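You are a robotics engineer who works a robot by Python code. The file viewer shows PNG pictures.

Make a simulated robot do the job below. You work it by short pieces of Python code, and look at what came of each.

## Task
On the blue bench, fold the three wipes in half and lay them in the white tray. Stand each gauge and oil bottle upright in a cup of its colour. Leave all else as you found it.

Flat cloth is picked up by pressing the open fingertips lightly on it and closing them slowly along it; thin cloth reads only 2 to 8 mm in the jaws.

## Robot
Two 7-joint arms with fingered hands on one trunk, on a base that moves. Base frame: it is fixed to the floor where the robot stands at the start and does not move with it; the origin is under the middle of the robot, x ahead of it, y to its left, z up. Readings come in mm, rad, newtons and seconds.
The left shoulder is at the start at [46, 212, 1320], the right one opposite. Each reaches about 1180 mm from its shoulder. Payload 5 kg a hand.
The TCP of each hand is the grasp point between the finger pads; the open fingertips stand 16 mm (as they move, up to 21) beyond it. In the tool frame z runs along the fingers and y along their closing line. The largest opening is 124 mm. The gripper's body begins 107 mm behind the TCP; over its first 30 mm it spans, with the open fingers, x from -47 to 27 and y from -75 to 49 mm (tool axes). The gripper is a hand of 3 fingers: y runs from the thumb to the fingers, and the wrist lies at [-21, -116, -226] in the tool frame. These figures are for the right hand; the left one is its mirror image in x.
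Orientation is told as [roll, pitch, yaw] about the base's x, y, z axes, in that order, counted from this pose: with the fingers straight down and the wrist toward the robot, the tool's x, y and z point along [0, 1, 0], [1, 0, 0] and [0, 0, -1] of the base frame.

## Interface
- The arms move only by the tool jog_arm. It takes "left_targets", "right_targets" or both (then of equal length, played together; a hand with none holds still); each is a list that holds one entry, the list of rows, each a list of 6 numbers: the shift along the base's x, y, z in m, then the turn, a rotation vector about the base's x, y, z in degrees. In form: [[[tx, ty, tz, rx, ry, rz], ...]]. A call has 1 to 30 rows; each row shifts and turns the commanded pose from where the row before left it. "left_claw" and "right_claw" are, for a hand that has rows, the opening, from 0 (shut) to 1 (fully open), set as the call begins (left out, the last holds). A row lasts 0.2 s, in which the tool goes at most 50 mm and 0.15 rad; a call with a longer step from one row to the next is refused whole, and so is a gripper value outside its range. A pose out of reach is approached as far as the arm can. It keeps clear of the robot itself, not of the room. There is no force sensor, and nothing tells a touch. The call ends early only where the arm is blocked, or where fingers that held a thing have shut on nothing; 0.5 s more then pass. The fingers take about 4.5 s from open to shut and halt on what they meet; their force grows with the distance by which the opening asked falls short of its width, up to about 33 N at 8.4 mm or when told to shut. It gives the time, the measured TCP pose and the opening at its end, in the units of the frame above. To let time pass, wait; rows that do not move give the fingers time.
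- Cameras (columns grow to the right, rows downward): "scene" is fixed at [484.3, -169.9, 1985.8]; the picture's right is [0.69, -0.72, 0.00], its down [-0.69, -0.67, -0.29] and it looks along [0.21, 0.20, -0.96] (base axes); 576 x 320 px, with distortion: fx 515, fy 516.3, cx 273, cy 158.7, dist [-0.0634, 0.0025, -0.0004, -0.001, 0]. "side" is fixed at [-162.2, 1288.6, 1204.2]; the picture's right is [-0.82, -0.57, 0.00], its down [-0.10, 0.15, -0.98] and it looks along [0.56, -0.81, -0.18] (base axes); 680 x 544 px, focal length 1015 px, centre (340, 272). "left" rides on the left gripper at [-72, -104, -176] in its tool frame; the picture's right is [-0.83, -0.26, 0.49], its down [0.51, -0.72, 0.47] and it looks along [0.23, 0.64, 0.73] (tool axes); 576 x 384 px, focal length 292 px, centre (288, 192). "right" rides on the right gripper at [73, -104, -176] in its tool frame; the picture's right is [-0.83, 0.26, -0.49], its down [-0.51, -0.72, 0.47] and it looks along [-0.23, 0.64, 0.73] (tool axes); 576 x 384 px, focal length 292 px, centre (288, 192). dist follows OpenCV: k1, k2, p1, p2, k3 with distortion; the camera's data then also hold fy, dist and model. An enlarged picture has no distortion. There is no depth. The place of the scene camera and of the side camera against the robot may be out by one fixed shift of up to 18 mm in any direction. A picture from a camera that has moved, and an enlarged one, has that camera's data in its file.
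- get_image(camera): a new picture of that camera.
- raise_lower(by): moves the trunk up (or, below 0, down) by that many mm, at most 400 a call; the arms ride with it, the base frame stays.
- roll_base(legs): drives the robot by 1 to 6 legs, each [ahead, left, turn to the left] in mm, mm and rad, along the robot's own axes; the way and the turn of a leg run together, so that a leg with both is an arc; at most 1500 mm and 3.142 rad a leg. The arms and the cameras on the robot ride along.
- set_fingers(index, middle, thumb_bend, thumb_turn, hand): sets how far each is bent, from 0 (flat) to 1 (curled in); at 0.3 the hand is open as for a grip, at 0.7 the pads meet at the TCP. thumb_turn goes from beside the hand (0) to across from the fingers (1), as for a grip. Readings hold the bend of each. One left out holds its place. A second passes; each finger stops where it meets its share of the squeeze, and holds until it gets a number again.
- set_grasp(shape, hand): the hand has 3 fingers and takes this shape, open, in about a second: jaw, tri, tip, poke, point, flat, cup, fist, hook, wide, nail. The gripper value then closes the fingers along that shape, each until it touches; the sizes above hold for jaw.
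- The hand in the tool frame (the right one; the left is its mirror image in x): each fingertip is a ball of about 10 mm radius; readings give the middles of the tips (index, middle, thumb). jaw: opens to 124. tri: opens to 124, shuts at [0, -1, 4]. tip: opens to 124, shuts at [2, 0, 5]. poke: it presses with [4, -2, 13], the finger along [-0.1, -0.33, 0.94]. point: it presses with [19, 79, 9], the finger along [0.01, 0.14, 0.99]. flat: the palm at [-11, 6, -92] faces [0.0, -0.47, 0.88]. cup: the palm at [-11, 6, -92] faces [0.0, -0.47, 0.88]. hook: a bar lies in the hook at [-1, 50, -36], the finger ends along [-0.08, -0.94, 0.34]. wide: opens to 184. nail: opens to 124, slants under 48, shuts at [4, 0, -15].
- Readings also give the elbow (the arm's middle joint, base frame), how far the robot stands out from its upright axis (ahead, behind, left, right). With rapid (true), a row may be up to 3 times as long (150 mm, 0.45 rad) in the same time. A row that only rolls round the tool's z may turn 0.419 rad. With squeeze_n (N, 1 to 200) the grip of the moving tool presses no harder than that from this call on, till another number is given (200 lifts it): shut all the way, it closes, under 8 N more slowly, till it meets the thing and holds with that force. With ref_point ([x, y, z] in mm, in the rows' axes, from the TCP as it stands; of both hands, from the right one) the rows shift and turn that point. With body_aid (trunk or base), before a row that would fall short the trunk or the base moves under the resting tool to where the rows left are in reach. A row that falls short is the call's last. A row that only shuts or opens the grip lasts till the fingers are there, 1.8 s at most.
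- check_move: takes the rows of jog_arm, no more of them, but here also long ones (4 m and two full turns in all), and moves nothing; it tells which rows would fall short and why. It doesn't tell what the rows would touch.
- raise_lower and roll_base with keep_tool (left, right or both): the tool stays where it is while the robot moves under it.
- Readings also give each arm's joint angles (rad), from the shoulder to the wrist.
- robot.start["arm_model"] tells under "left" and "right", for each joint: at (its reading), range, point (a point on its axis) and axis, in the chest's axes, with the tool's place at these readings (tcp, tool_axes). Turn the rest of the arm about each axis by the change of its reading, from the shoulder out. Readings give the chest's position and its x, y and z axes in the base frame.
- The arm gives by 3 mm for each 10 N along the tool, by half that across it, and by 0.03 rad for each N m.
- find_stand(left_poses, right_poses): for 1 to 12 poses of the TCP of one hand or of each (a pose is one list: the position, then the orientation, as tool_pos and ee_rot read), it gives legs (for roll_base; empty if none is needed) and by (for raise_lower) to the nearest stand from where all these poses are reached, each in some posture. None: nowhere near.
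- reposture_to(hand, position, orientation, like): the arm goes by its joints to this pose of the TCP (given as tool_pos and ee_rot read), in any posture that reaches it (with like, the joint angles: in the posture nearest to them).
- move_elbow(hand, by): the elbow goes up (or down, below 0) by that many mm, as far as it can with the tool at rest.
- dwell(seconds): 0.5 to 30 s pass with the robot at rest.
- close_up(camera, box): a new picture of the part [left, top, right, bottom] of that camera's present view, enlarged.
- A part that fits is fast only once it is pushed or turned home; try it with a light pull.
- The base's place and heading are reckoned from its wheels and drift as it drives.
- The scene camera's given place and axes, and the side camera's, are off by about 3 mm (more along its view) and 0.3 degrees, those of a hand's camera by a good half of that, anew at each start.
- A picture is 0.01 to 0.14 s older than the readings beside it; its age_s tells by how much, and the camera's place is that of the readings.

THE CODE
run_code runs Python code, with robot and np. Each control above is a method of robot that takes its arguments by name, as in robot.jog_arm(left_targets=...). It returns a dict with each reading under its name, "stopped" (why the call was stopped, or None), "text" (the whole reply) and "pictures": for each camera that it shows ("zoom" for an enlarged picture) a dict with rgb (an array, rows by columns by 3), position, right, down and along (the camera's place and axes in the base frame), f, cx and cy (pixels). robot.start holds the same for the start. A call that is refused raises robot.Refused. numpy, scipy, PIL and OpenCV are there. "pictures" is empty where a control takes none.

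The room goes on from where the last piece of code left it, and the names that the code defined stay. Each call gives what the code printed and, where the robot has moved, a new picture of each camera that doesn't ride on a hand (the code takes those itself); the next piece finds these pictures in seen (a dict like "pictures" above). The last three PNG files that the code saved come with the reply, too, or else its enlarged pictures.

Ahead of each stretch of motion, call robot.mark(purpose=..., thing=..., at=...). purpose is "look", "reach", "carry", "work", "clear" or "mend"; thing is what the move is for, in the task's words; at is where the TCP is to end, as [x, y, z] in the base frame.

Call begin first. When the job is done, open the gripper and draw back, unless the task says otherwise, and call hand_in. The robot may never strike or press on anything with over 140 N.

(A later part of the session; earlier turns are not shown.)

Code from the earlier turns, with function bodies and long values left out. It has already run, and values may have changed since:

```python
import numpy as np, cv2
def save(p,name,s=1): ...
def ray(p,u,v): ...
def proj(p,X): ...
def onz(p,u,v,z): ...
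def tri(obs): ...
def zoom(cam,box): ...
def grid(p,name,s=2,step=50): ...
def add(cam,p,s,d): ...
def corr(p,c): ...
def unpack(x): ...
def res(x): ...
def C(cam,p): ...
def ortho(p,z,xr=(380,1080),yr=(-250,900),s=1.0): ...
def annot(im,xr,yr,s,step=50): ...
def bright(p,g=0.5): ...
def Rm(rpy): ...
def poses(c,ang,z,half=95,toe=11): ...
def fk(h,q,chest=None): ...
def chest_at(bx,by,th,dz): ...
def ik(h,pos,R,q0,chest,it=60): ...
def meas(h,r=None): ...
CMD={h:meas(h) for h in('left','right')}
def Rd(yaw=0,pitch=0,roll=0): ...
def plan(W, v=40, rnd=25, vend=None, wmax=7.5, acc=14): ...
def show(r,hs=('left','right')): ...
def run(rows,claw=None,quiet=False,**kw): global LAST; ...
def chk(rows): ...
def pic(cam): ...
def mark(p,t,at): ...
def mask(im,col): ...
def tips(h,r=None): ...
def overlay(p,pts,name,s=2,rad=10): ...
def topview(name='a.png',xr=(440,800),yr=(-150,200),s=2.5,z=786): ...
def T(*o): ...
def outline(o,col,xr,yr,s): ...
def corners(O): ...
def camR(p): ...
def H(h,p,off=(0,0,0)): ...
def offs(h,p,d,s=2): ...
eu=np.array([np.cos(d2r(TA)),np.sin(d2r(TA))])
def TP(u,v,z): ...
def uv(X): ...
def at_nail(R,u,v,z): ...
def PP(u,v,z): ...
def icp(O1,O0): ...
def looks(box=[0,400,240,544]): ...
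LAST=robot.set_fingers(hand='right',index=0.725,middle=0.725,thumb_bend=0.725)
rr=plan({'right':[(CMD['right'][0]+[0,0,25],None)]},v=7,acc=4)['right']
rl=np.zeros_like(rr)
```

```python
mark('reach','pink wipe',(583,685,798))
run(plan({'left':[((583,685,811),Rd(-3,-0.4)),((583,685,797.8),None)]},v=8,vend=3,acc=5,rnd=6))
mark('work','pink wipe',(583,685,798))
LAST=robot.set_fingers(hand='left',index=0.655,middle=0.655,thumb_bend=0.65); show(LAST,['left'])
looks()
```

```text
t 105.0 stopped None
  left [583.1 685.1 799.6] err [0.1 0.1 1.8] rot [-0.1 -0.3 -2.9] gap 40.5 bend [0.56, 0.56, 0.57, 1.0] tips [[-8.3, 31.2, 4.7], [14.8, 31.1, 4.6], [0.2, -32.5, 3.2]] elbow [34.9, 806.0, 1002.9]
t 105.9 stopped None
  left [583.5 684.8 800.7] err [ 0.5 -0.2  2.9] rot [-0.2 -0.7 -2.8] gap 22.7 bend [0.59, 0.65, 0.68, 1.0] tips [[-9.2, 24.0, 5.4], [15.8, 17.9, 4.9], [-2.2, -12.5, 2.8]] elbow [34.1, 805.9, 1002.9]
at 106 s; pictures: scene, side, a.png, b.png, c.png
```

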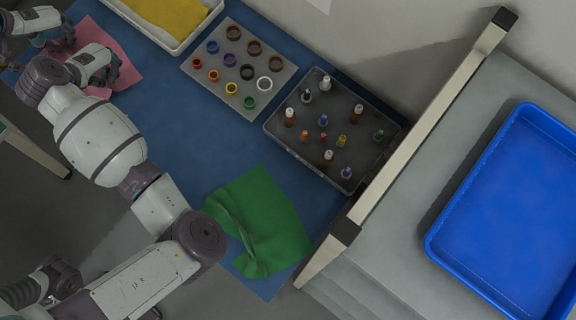

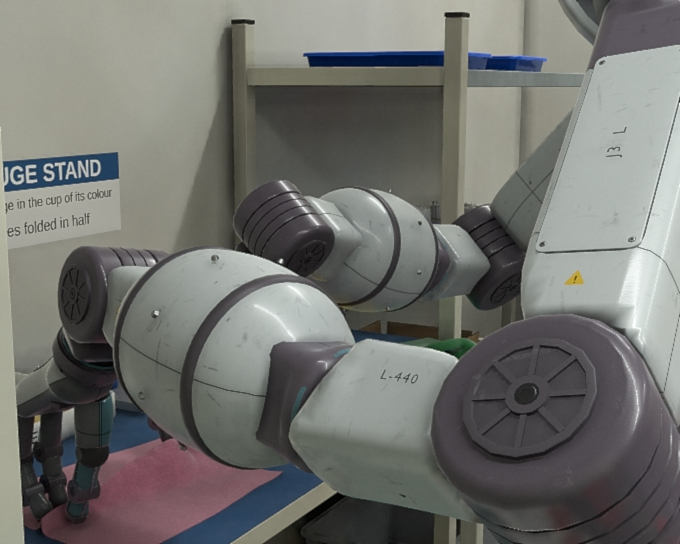

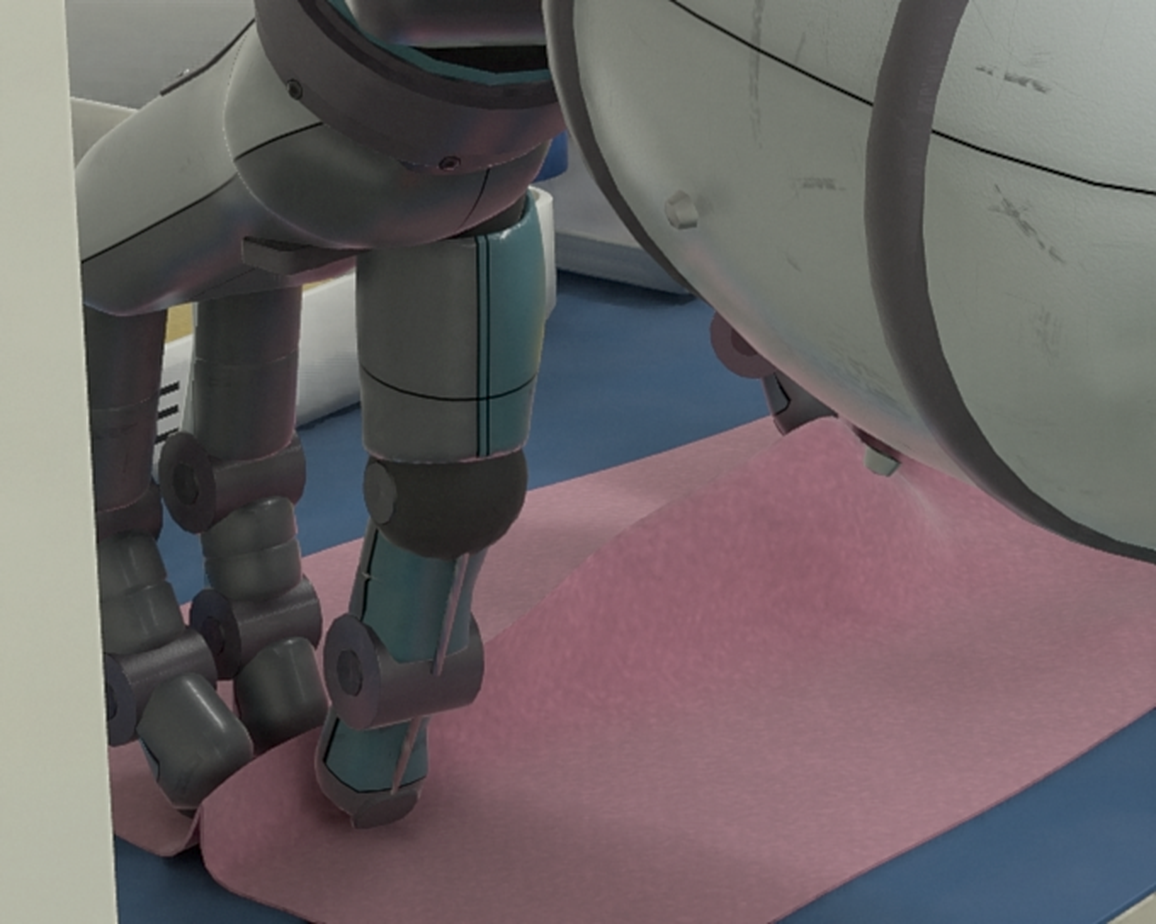

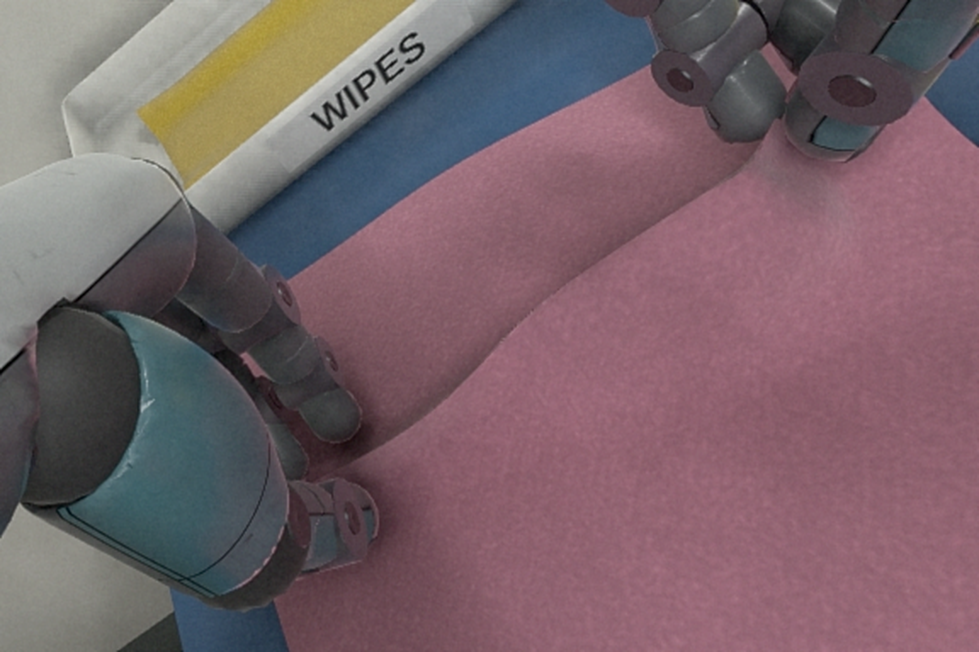

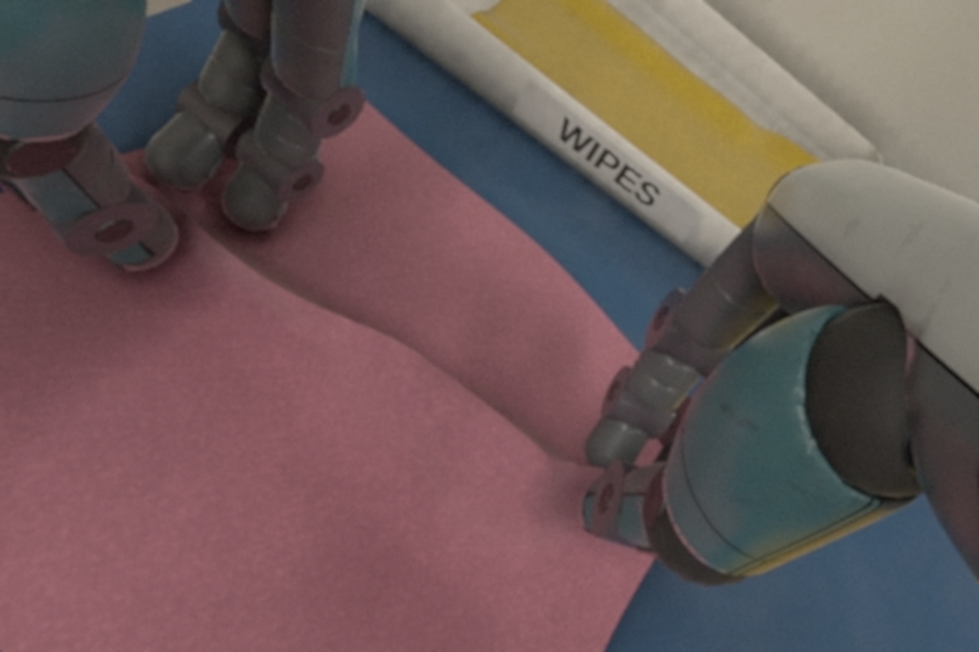

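```python
mark('work','pink wipe',(597,514,860))
rl=np.zeros((2,6)); rl[0,2]=0.0018
run({'left':rl})
LAST=robot.set_fingers(hand='left',index=0.725,middle=0.725,thumb_bend=0.725); show(LAST)
def held(h):
    t=np.array(LAST[h+'_fingertips']); return round(float(np.linalg.norm(t[0]-t[2])),1),round(float(np.linalg.norm(t[1]-t[2])),1)
print(held('left'),held('right'))
if 3<LAST['left_finger_gap']<12:
    run(plan({'left':[((583,685,860),Rd(-3,0))],'right':[((597,513.5,860),Rd(12,0))]},v=12,acc=4))
    print(held('left'),held('right'))
looks([0,340,300,544])
```

```text
t 106.6 stopped None
  left [582.8 685.  800.6] err [-0.2  0.   1. ] rot [-0.2 -0.5 -2.9] gap 21.6 bend [0.6, 0.65, 0.68, 1.0] tips [[-9.1, 22.9, 6.1], [15.2, 16.9, 5.5], [-2.2, -12.5, 2.8]] elbow [34.1, 805.9, 1002.9]
t 107.5 stopped None
  left [582.8 685.2 799.4] err [-0.2  0.2 -0.2] rot [-0.1 -0.2 -2.9] gap 5.4 bend [0.7, 0.72, 0.71, 1.0] tips [[-9.7, 11.8, 3.5], [15.4, 5.3, 1.0], [-3.0, -8.1, 2.6]] elbow [34.9, 806.0, 1002.9]
  right [596.8 514.8 825.3] err [-0.3  0.6 -0.1] rot [ 0.1 -1.  11. ] gap 5.3 bend [0.7, 0.71, 0.7, 1.0] tips [[9.0, 10.3, 3.9], [-15.3, 7.5, 2.2], [1.6, -8.1, 3.6]] elbow [463.9, 37.0, 962.1]
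(21.0, 22.8) (19.8, 23.0)
t 109.4 stopped None
  left [582.5 685.6 859.6] err [-0.5  0.6 -0.4] rot [-0.1  0.5 -3.4] gap 5.4 bend [0.7, 0.72, 0.71, 1.0] tips [[-9.4, 11.4, 4.2], [15.4, 5.3, 1.0], [-3.0, -8.1, 2.6]] elbow [46.0, 827.0, 1026.0]
  right [596.9 514.7 860.4] err [-0.1  1.2  0.4] rot [ 0.  0. 12.] gap 5.3 bend [0.7, 0.71, 0.7, 1.0] tips [[9.0, 10.3, 3.9], [-15.3, 7.5, 2.2], [1.6, -8.1, 3.6]] elbow [477.0, 41.0, 972.9]
(20.6, 22.8) (19.8, 23.0)
at 109 s; pictures: scene, side, a.png, b.png, c.png
```

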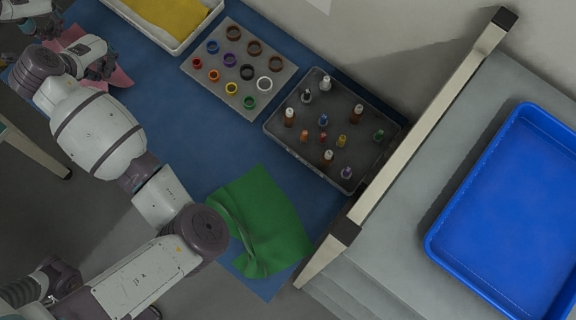

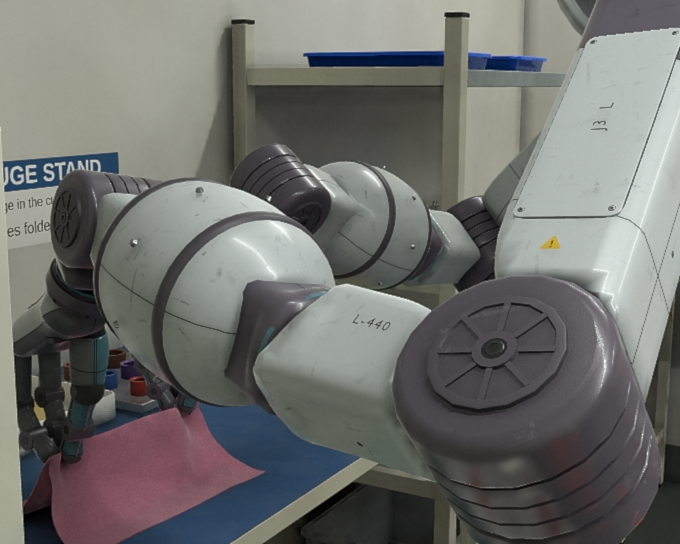

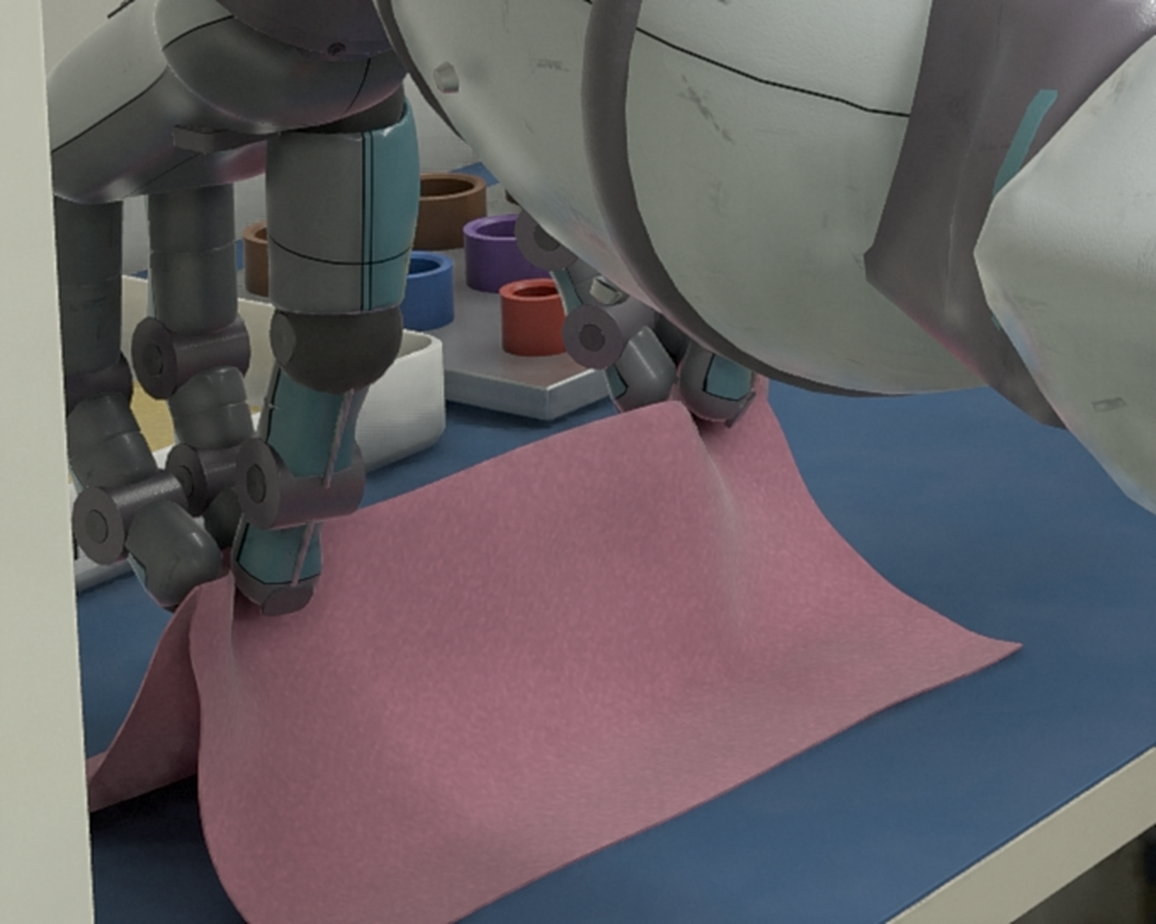

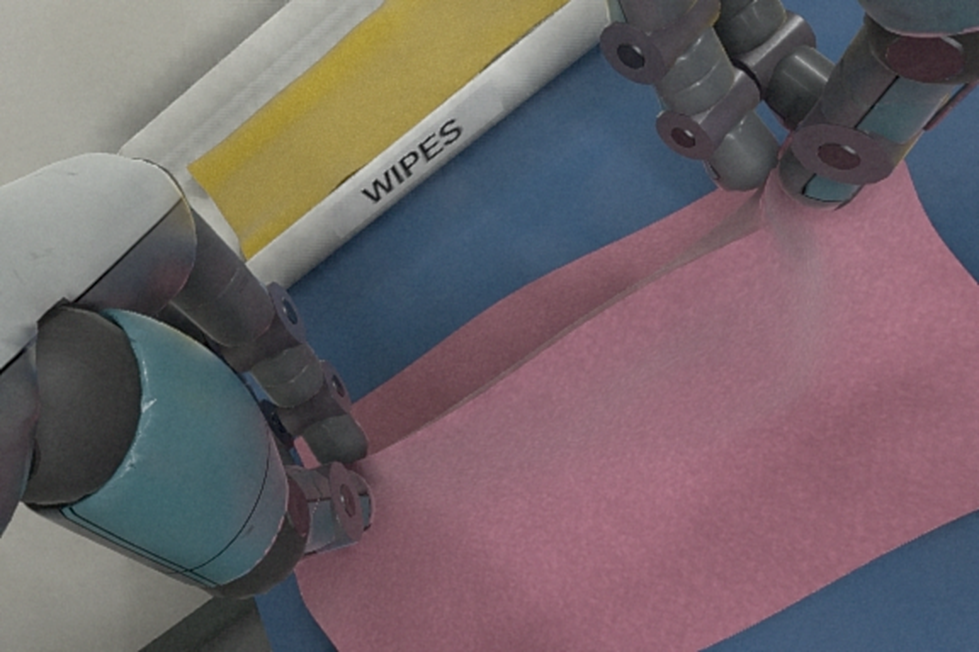

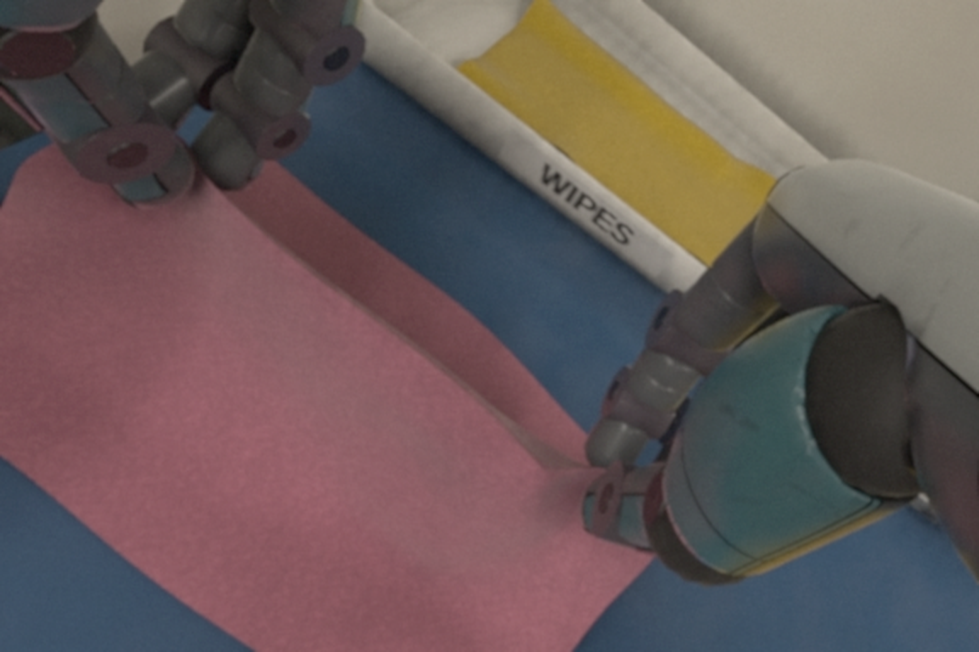

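```python
mark('work','pink wipe',TP(-165,-86,960))
run(plan({'left':[((590,686,930),None),(TP(-165,87,960),Rd(-2,0))],'right':[((604.5,513.5,930),None),(TP(-165,-86,960),Rd(12,0))]},v=20,acc=5,vend=3,rnd=50))
print(held('left'),held('right'))
save(bright(zoom('side',[0,260,220,500]),.8),'a.png',1.5)
save(bright(pic('left'),0.8),'b.png',1.7); save(bright(pic('right'),0.8),'c.png',1.7)
```

```text
t 112.4 stopped None
  left [678.6 679.  959.4] err [-0.7  0.5 -0.6] rot [ 0.2  0.2 -2.5] gap 5.4 bend [0.7, 0.72, 0.71, 1.0] tips [[-9.4, 11.4, 4.2], [15.4, 5.3, 1.0], [-3.0, -8.1, 2.6]] elbow [166.9, 826.0, 1033.1]
  right [696.1 507.1 959.4] err [-0.1  0.8 -0.6] rot [ 0.1 -0.2 12.1] gap 5.1 bend [0.7, 0.71, 0.7, 1.0] tips [[8.7, 11.2, 3.7], [-15.3, 7.5, 2.2], [2.4, -8.3, 3.0]] elbow [527.0, 50.0, 1031.1]
(20.6, 22.8) (20.5, 23.7)
at 113 s; pictures: scene, side, a.png, b.png, c.png
```

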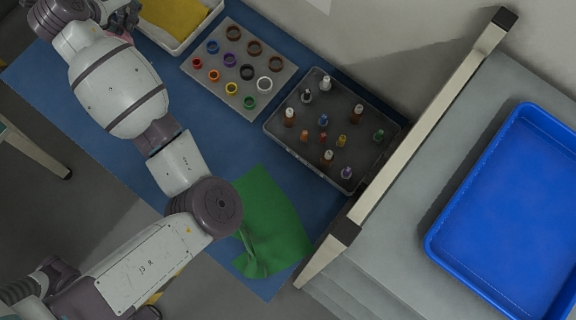

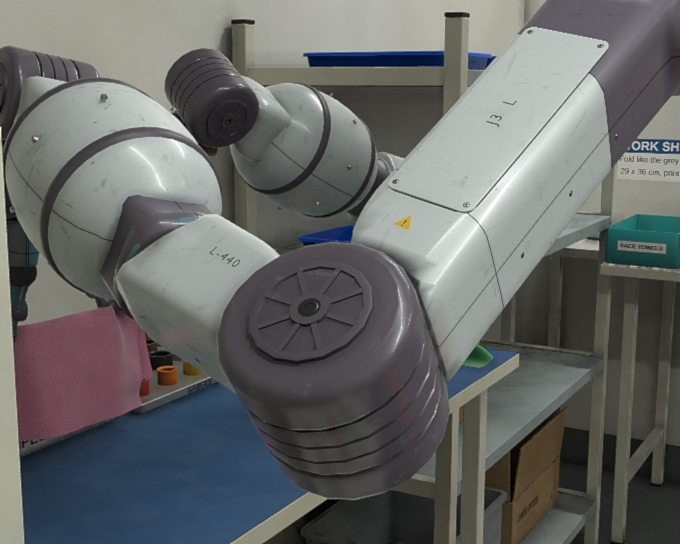

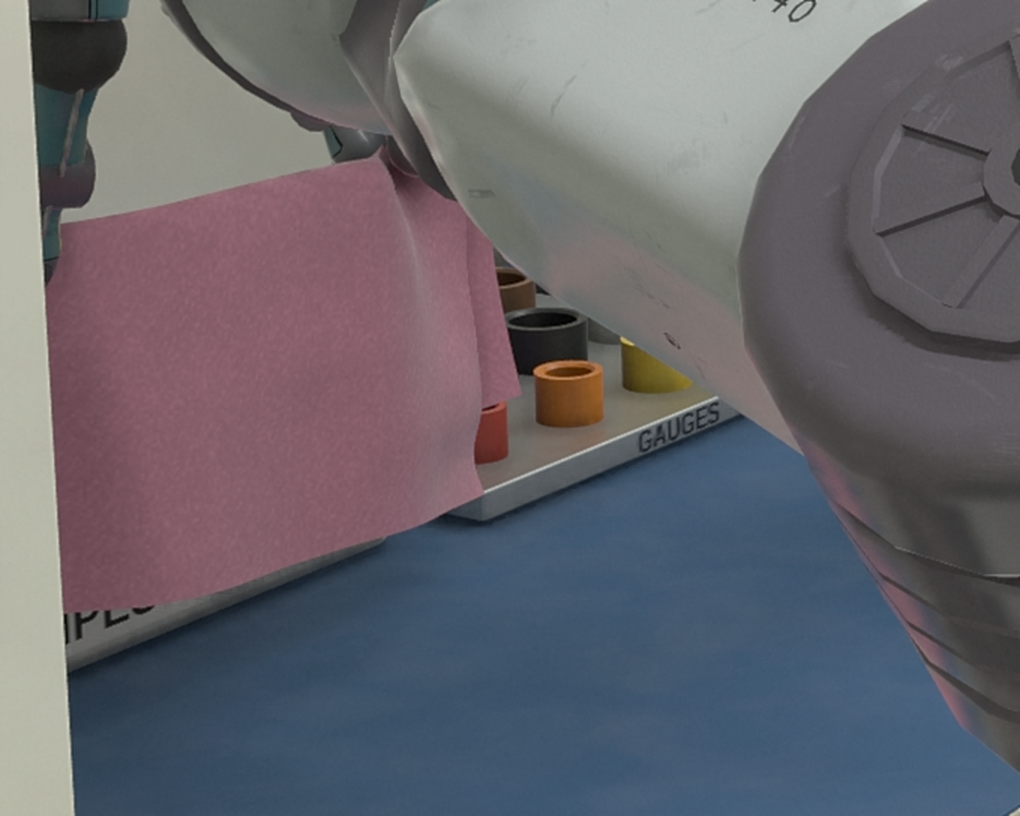

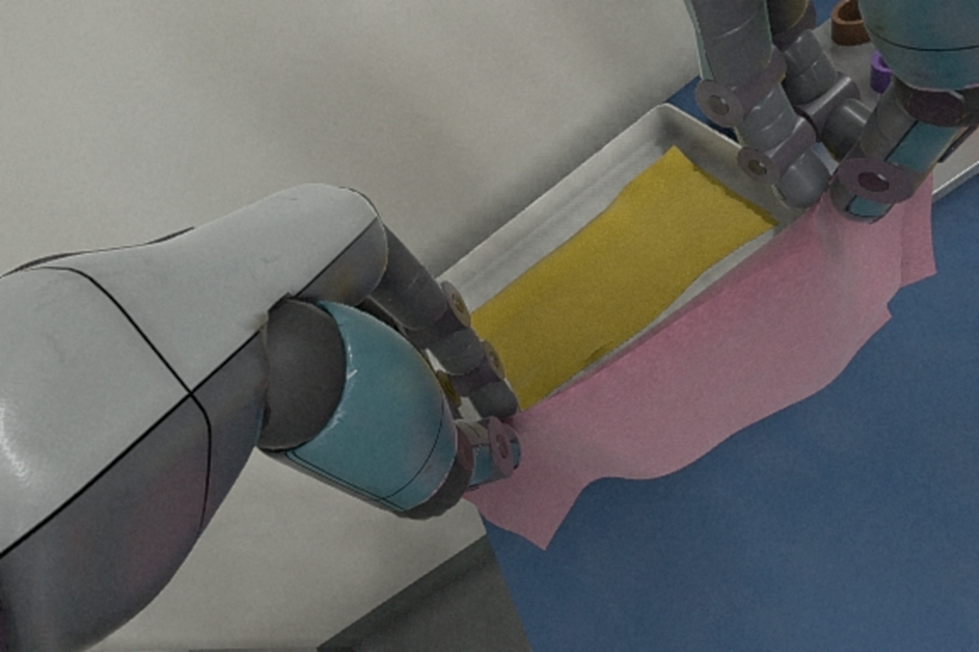

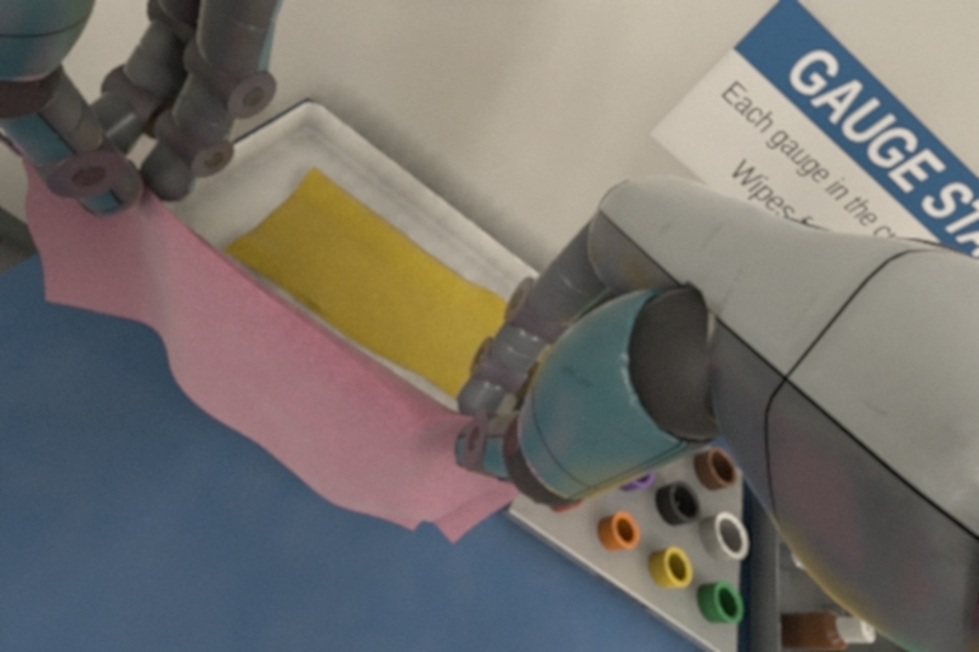

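```python
path=[(-130,945),(-85,921),(-30,877),(18,841),(52,828)]
rows=plan({'left':[(TP(u,87,z),Rd(-2)) for u,z in path],'right':[(TP(u,-86,z),Rd(12)) for u,z in path]},v=18,rnd=30,acc=5,vend=3)
r=chk(rows)
if 'every row is in reach' in r['text']:
    mark('carry','pink wipe',TP(52,-86,828))
    run(rows)
    save(bright(pic('left'),0.8),'b.png',2); save(bright(pic('right'),0.8),'c.png',2)
```

```text
18 rows: every row is in reach
left fingertips at the last pose, as now bent (base frame): [[905.0, 690.0, 823.0], [900.0, 714.0, 826.0], [887.0, 697.0, 825.0]]
right fingertips at the last pose, as now bent (base frame): [[921.0, 539.0, 824.0], [922.0, 515.0, 825.0], [904.0, 528.0, 824.0]]
t 116.8 stopped None
  left [895.3 699.5 827.4] err [ 0.  -0.2 -0.6] rot [ 0.   0.2 -2. ] gap 5.4 bend [0.7, 0.72, 0.71, 1.0] tips [[-9.4, 11.4, 4.2], [15.4, 5.3, 1.0], [-3.0, -8.1, 2.6]] elbow [340.0, 720.0, 1014.1]
  right [912.7 528.2 827.6] err [ 0.6  0.7 -0.4] rot [ 0.1 -0.2 11.8] gap 5.1 bend [0.7, 0.71, 0.7, 1.0] tips [[8.7, 11.2, 3.7], [-15.3, 7.5, 2.2], [2.4, -8.3, 3.0]] elbow [539.0, 127.0, 1065.1]
at 117 s; pictures: scene, side, b.png, c.png
```

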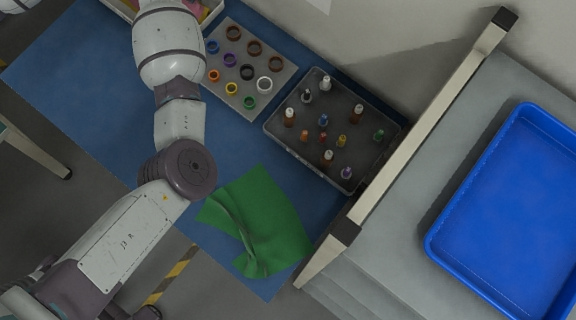

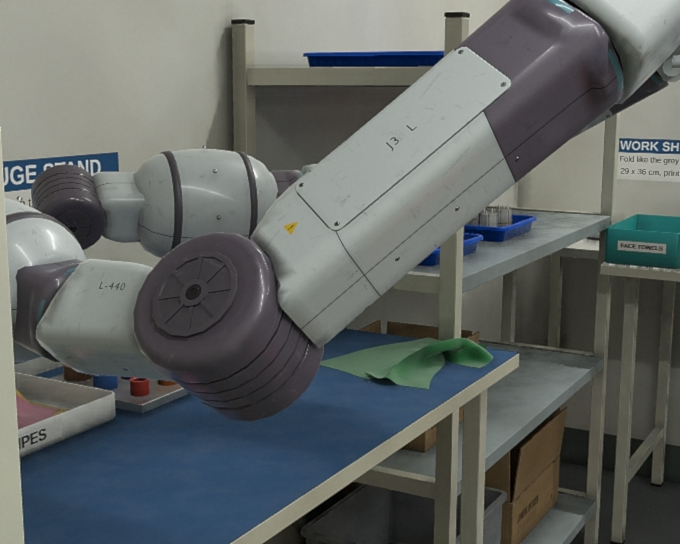

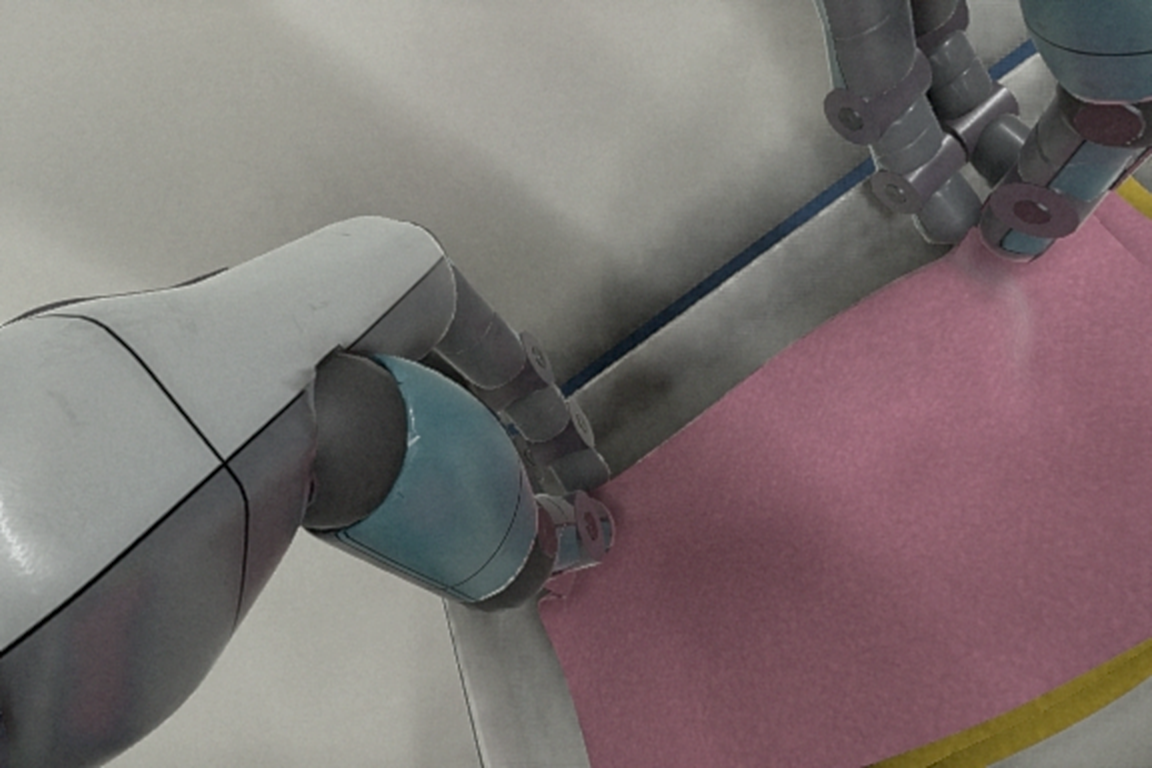

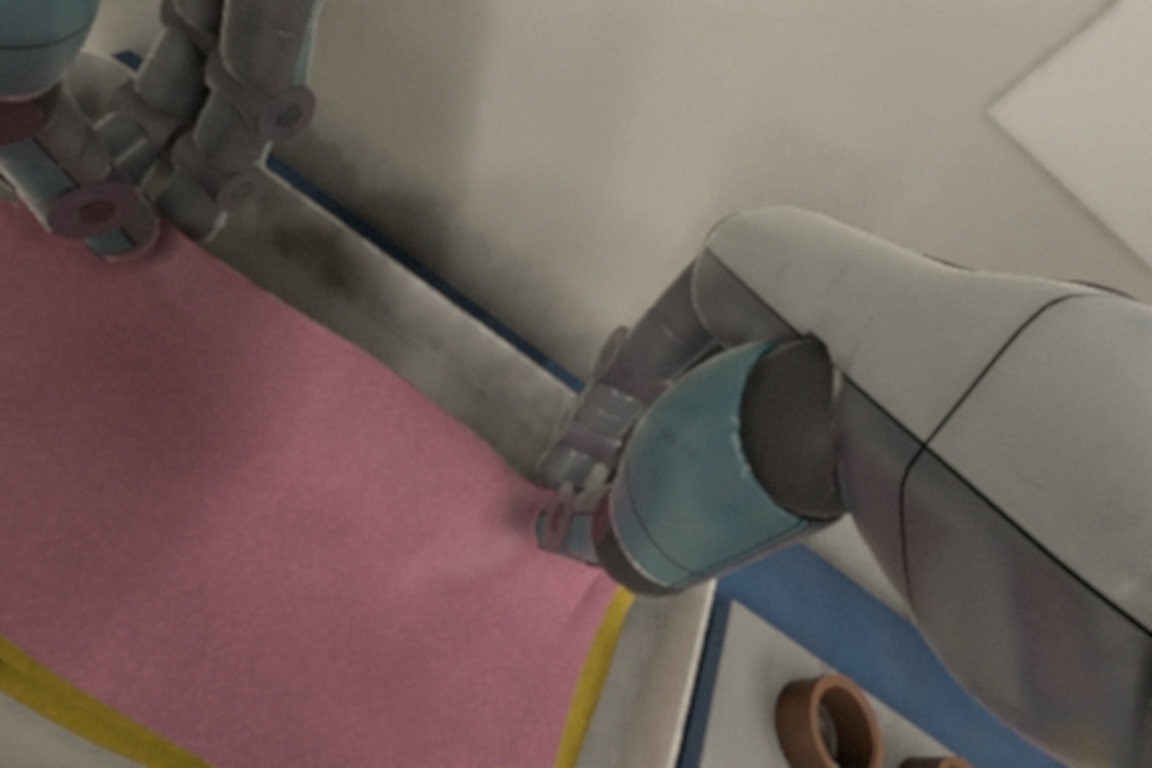

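```python
mark('clear','pink wipe',TP(-60,-100,935))
rows=plan({'left':[(TP(52,87,880),None),(TP(-60,84,935),Rd(0))],'right':[(TP(52,-86,880),None),(TP(-60,-100,935),Rd(11))]},v=25,rnd=25,acc=6)
rows={h:np.r_[np.zeros((4,6)),w] for h,w in rows.items()}
run(rows,claw=0.2)
L3=pic('left');R3=pic('right')
save(bright(L3,0.8),'b.png',2); save(bright(R3,0.8),'c.png',2)
xr=(720,1000);yr=(430,800)
save(annot(bright(ortho(H('left',L3),795,xr,yr,3),.8),xr,yr,3,25),'a.png')
```

```text
t 120.9 stopped None
  left [783.  686.  935.2] err [-1.1  0.3  0.2] rot [ 0.2  0.2 -0.1] gap 24.3 bend [0.62, 0.62, 0.62, 1.0] tips [[-8.4, 22.0, 5.0], [14.5, 21.8, 5.3], [0.1, -22.8, 4.7]] elbow [256.1, 781.9, 1017.0]
  right [802.  503.  935.3] err [-0.   0.4  0.3] rot [ 0.1 -0.4 11.2] gap 25.8 bend [0.62, 0.62, 0.61, 1.0] tips [[8.0, 21.9, 4.1], [-16.1, 22.2, 5.3], [0.3, -24.1, 3.3]] elbow [543.0, 56.0, 1052.9]
at 121 s; pictures: scene, side, b.png, c.png, a.png
```

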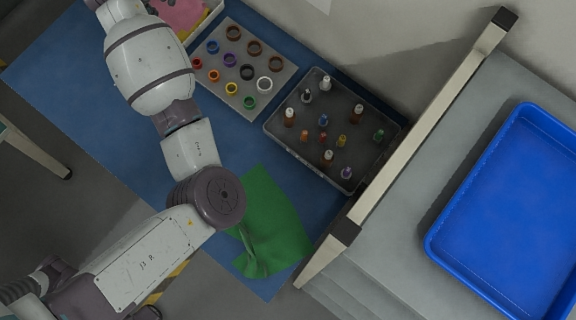

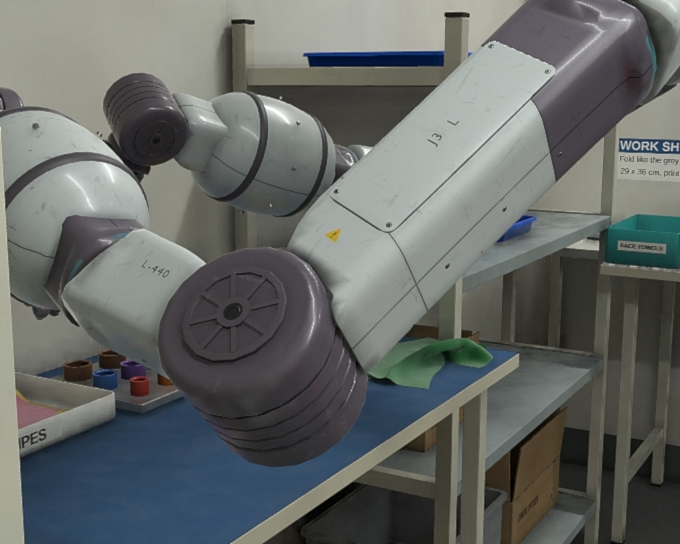

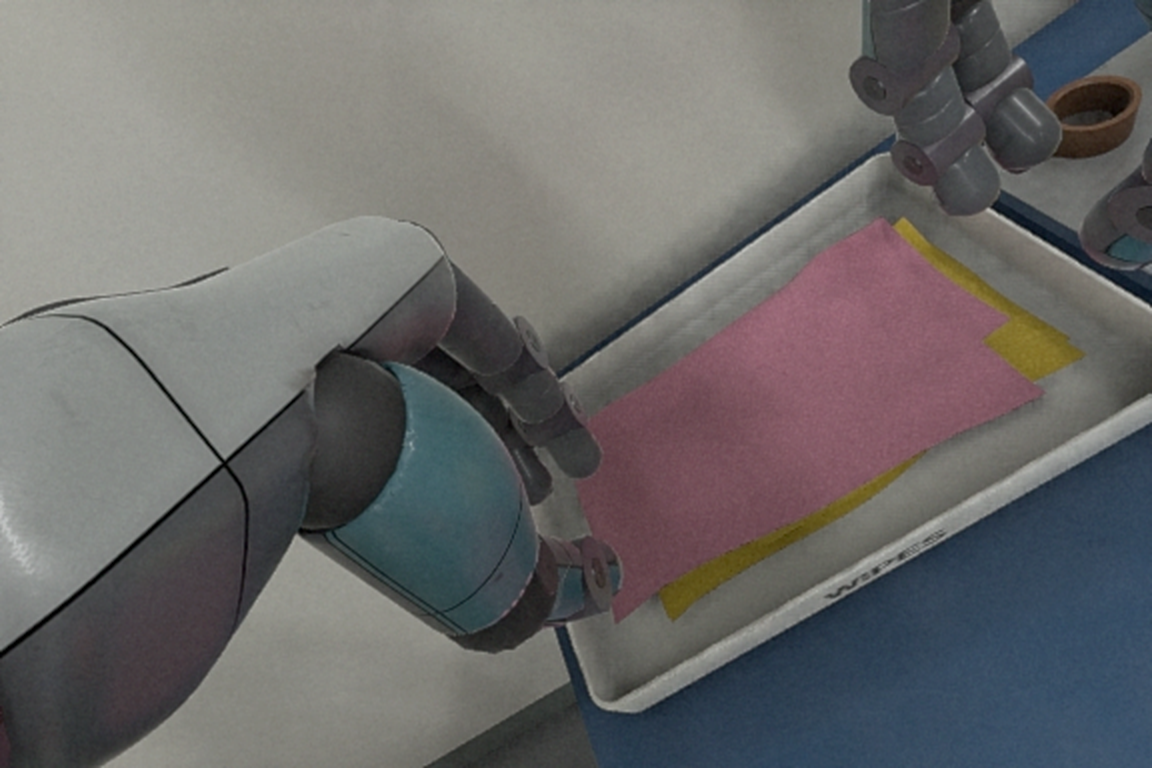

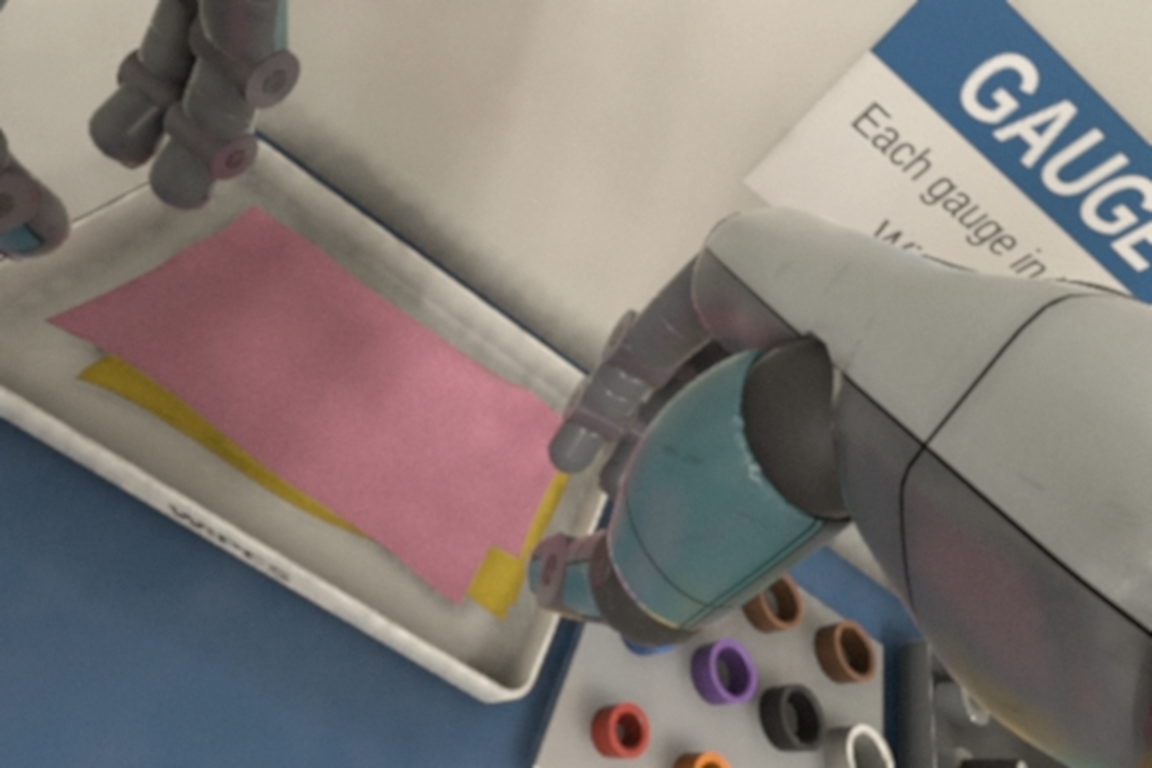

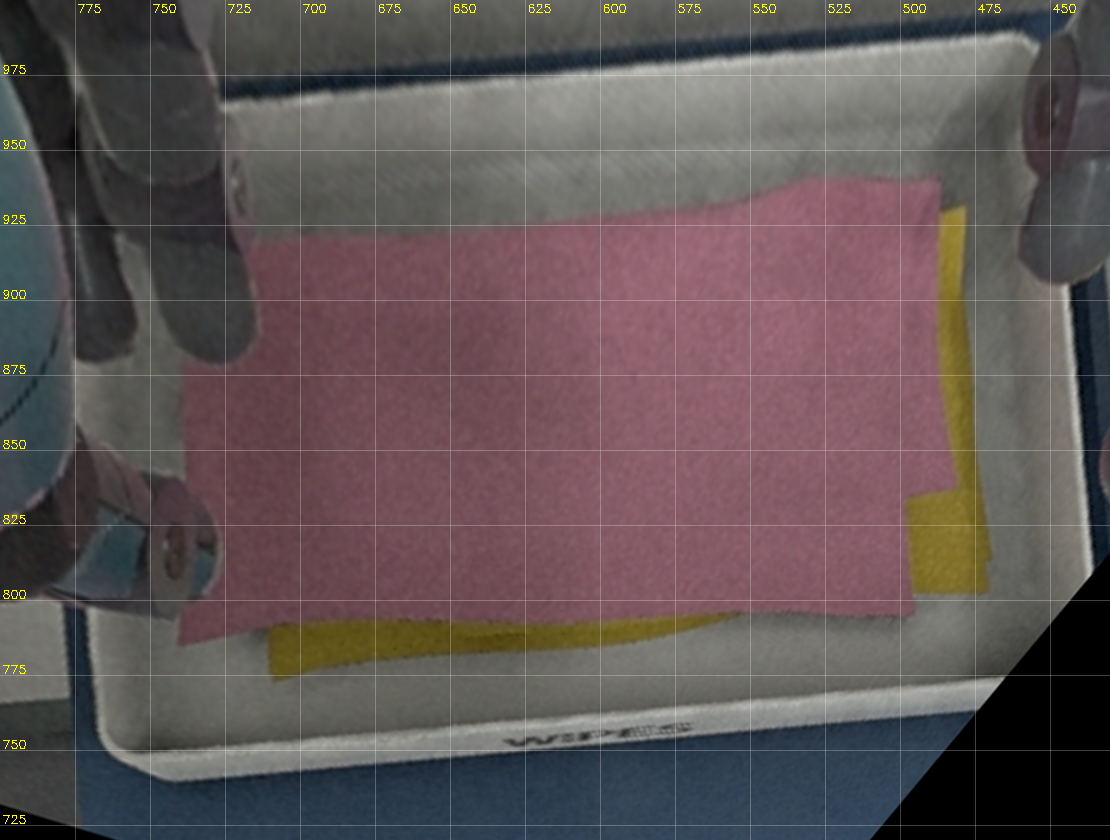

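```python
RR=Rd(9,3); FP=np.array([-4,53.5,4.7])
pr=TP(46,-80,813)-RR@FP; print(pr)
rows=plan({'right':[(pr+[0,0,40],RR),(pr,None)]},v=16,rnd=15,acc=6,vend=3)
r=chk(rows)
if 'every row is in reach' in r['text']:
    mark('mend','pink wipe',pr)
    run({'right':np.r_[rows['right'],np.zeros((1,6))]},claw=0.7)
    for t in tips('right'): print(uv(t),t[2])
    save(bright(zoom('left',[340,70,576,230]),0.8),'b.png',2)
```

```text
[852.44 528.5  820.49]
12 rows: every row is in reach
right fingertips at the last pose, as now bent (base frame): [[873.0, 540.0, 814.0], [877.0, 517.0, 814.0], [829.0, 525.0, 819.0]]
t 123.8 stopped None
  right [853.  529.5 820.4] err [ 0.6  1.  -0.1] rot [0.2 2.7 9.2] gap 86.1 bend [0.42, 0.42, 0.43, 0.99] tips [[8.1, 52.7, 4.6], [-16.8, 52.9, 3.9], [0.3, -53.7, 4.0]] elbow [527.1, 110.0, 1040.9]
[ 45.14 -66.81] 813.3533853824041
[ 46.95 -91.65] 813.9685952914723
[-60.41 -81.31] 818.9283050584498
at 124 s; pictures: scene, side, b.png
```

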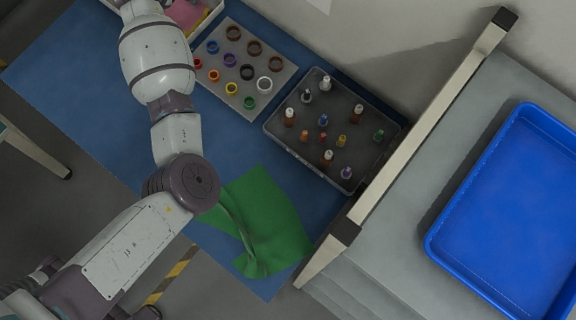

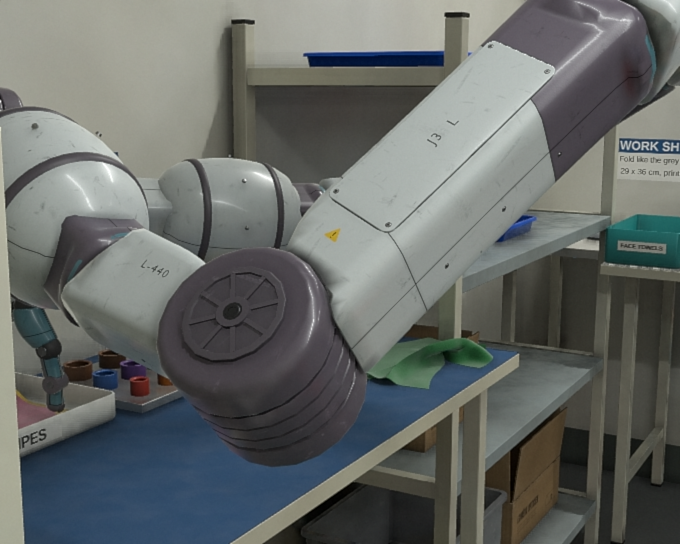

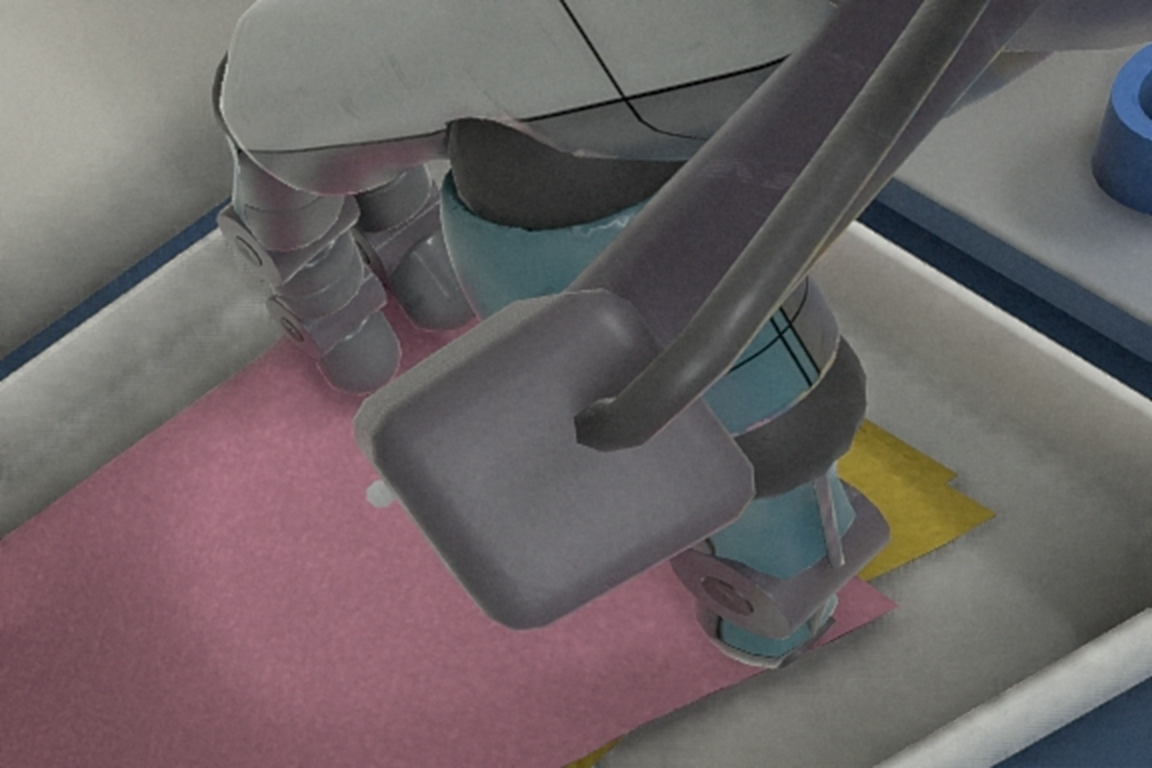

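```python
base_err=meas('right')[0][2]-CMD['right'][0][2]
za=zoom('left',[340,70,576,230])
for dz in (-3.5,-1,-1,-1,-1,-1):
    run({'right':np.array([[0,0,dz/1000,0,0,0]])},quiet=True)
    e=meas('right')[0][2]-CMD['right'][0][2]; print(dz,CMD['right'][0][2].round(1),e.round(2),tips('right')[:,2])
    if e>base_err+0.65: break
rr=np.zeros((3,6)); rr[:,:2]=np.outer([3,3,3],eu)/1000
run({'right':rr})
zb=zoom('left',[340,70,576,230]); save(bright(zb,0.8),'b.png',2)
save(bright(pic('right'),0.8),'c.png',2)
```

```text
-3.5 817.0 0.21 [810.15 810.77 815.73]
-1 816.0 0.31 [809.25 809.87 814.83]
-1 815.0 0.11 [808.05 808.67 813.63]
-1 814.0 -0.09 [806.85 807.47 812.43]
-1 813.0 -0.19 [805.75 806.37 811.33]
-1 812.0 -0.19 [804.75 805.37 810.33]
t 127.7 stopped None
  right [861.7 529.7 811.8] err [ 0.3  0.3 -0.2] rot [0.2 2.8 9.2] gap 86.1 bend [0.42, 0.42, 0.43, 0.99] tips [[8.1, 52.7, 4.6], [-16.8, 52.9, 3.9], [0.3, -53.7, 4.0]] elbow [529.1, 115.1, 1046.1]
at 128 s; pictures: scene, side, b.png, c.png
```

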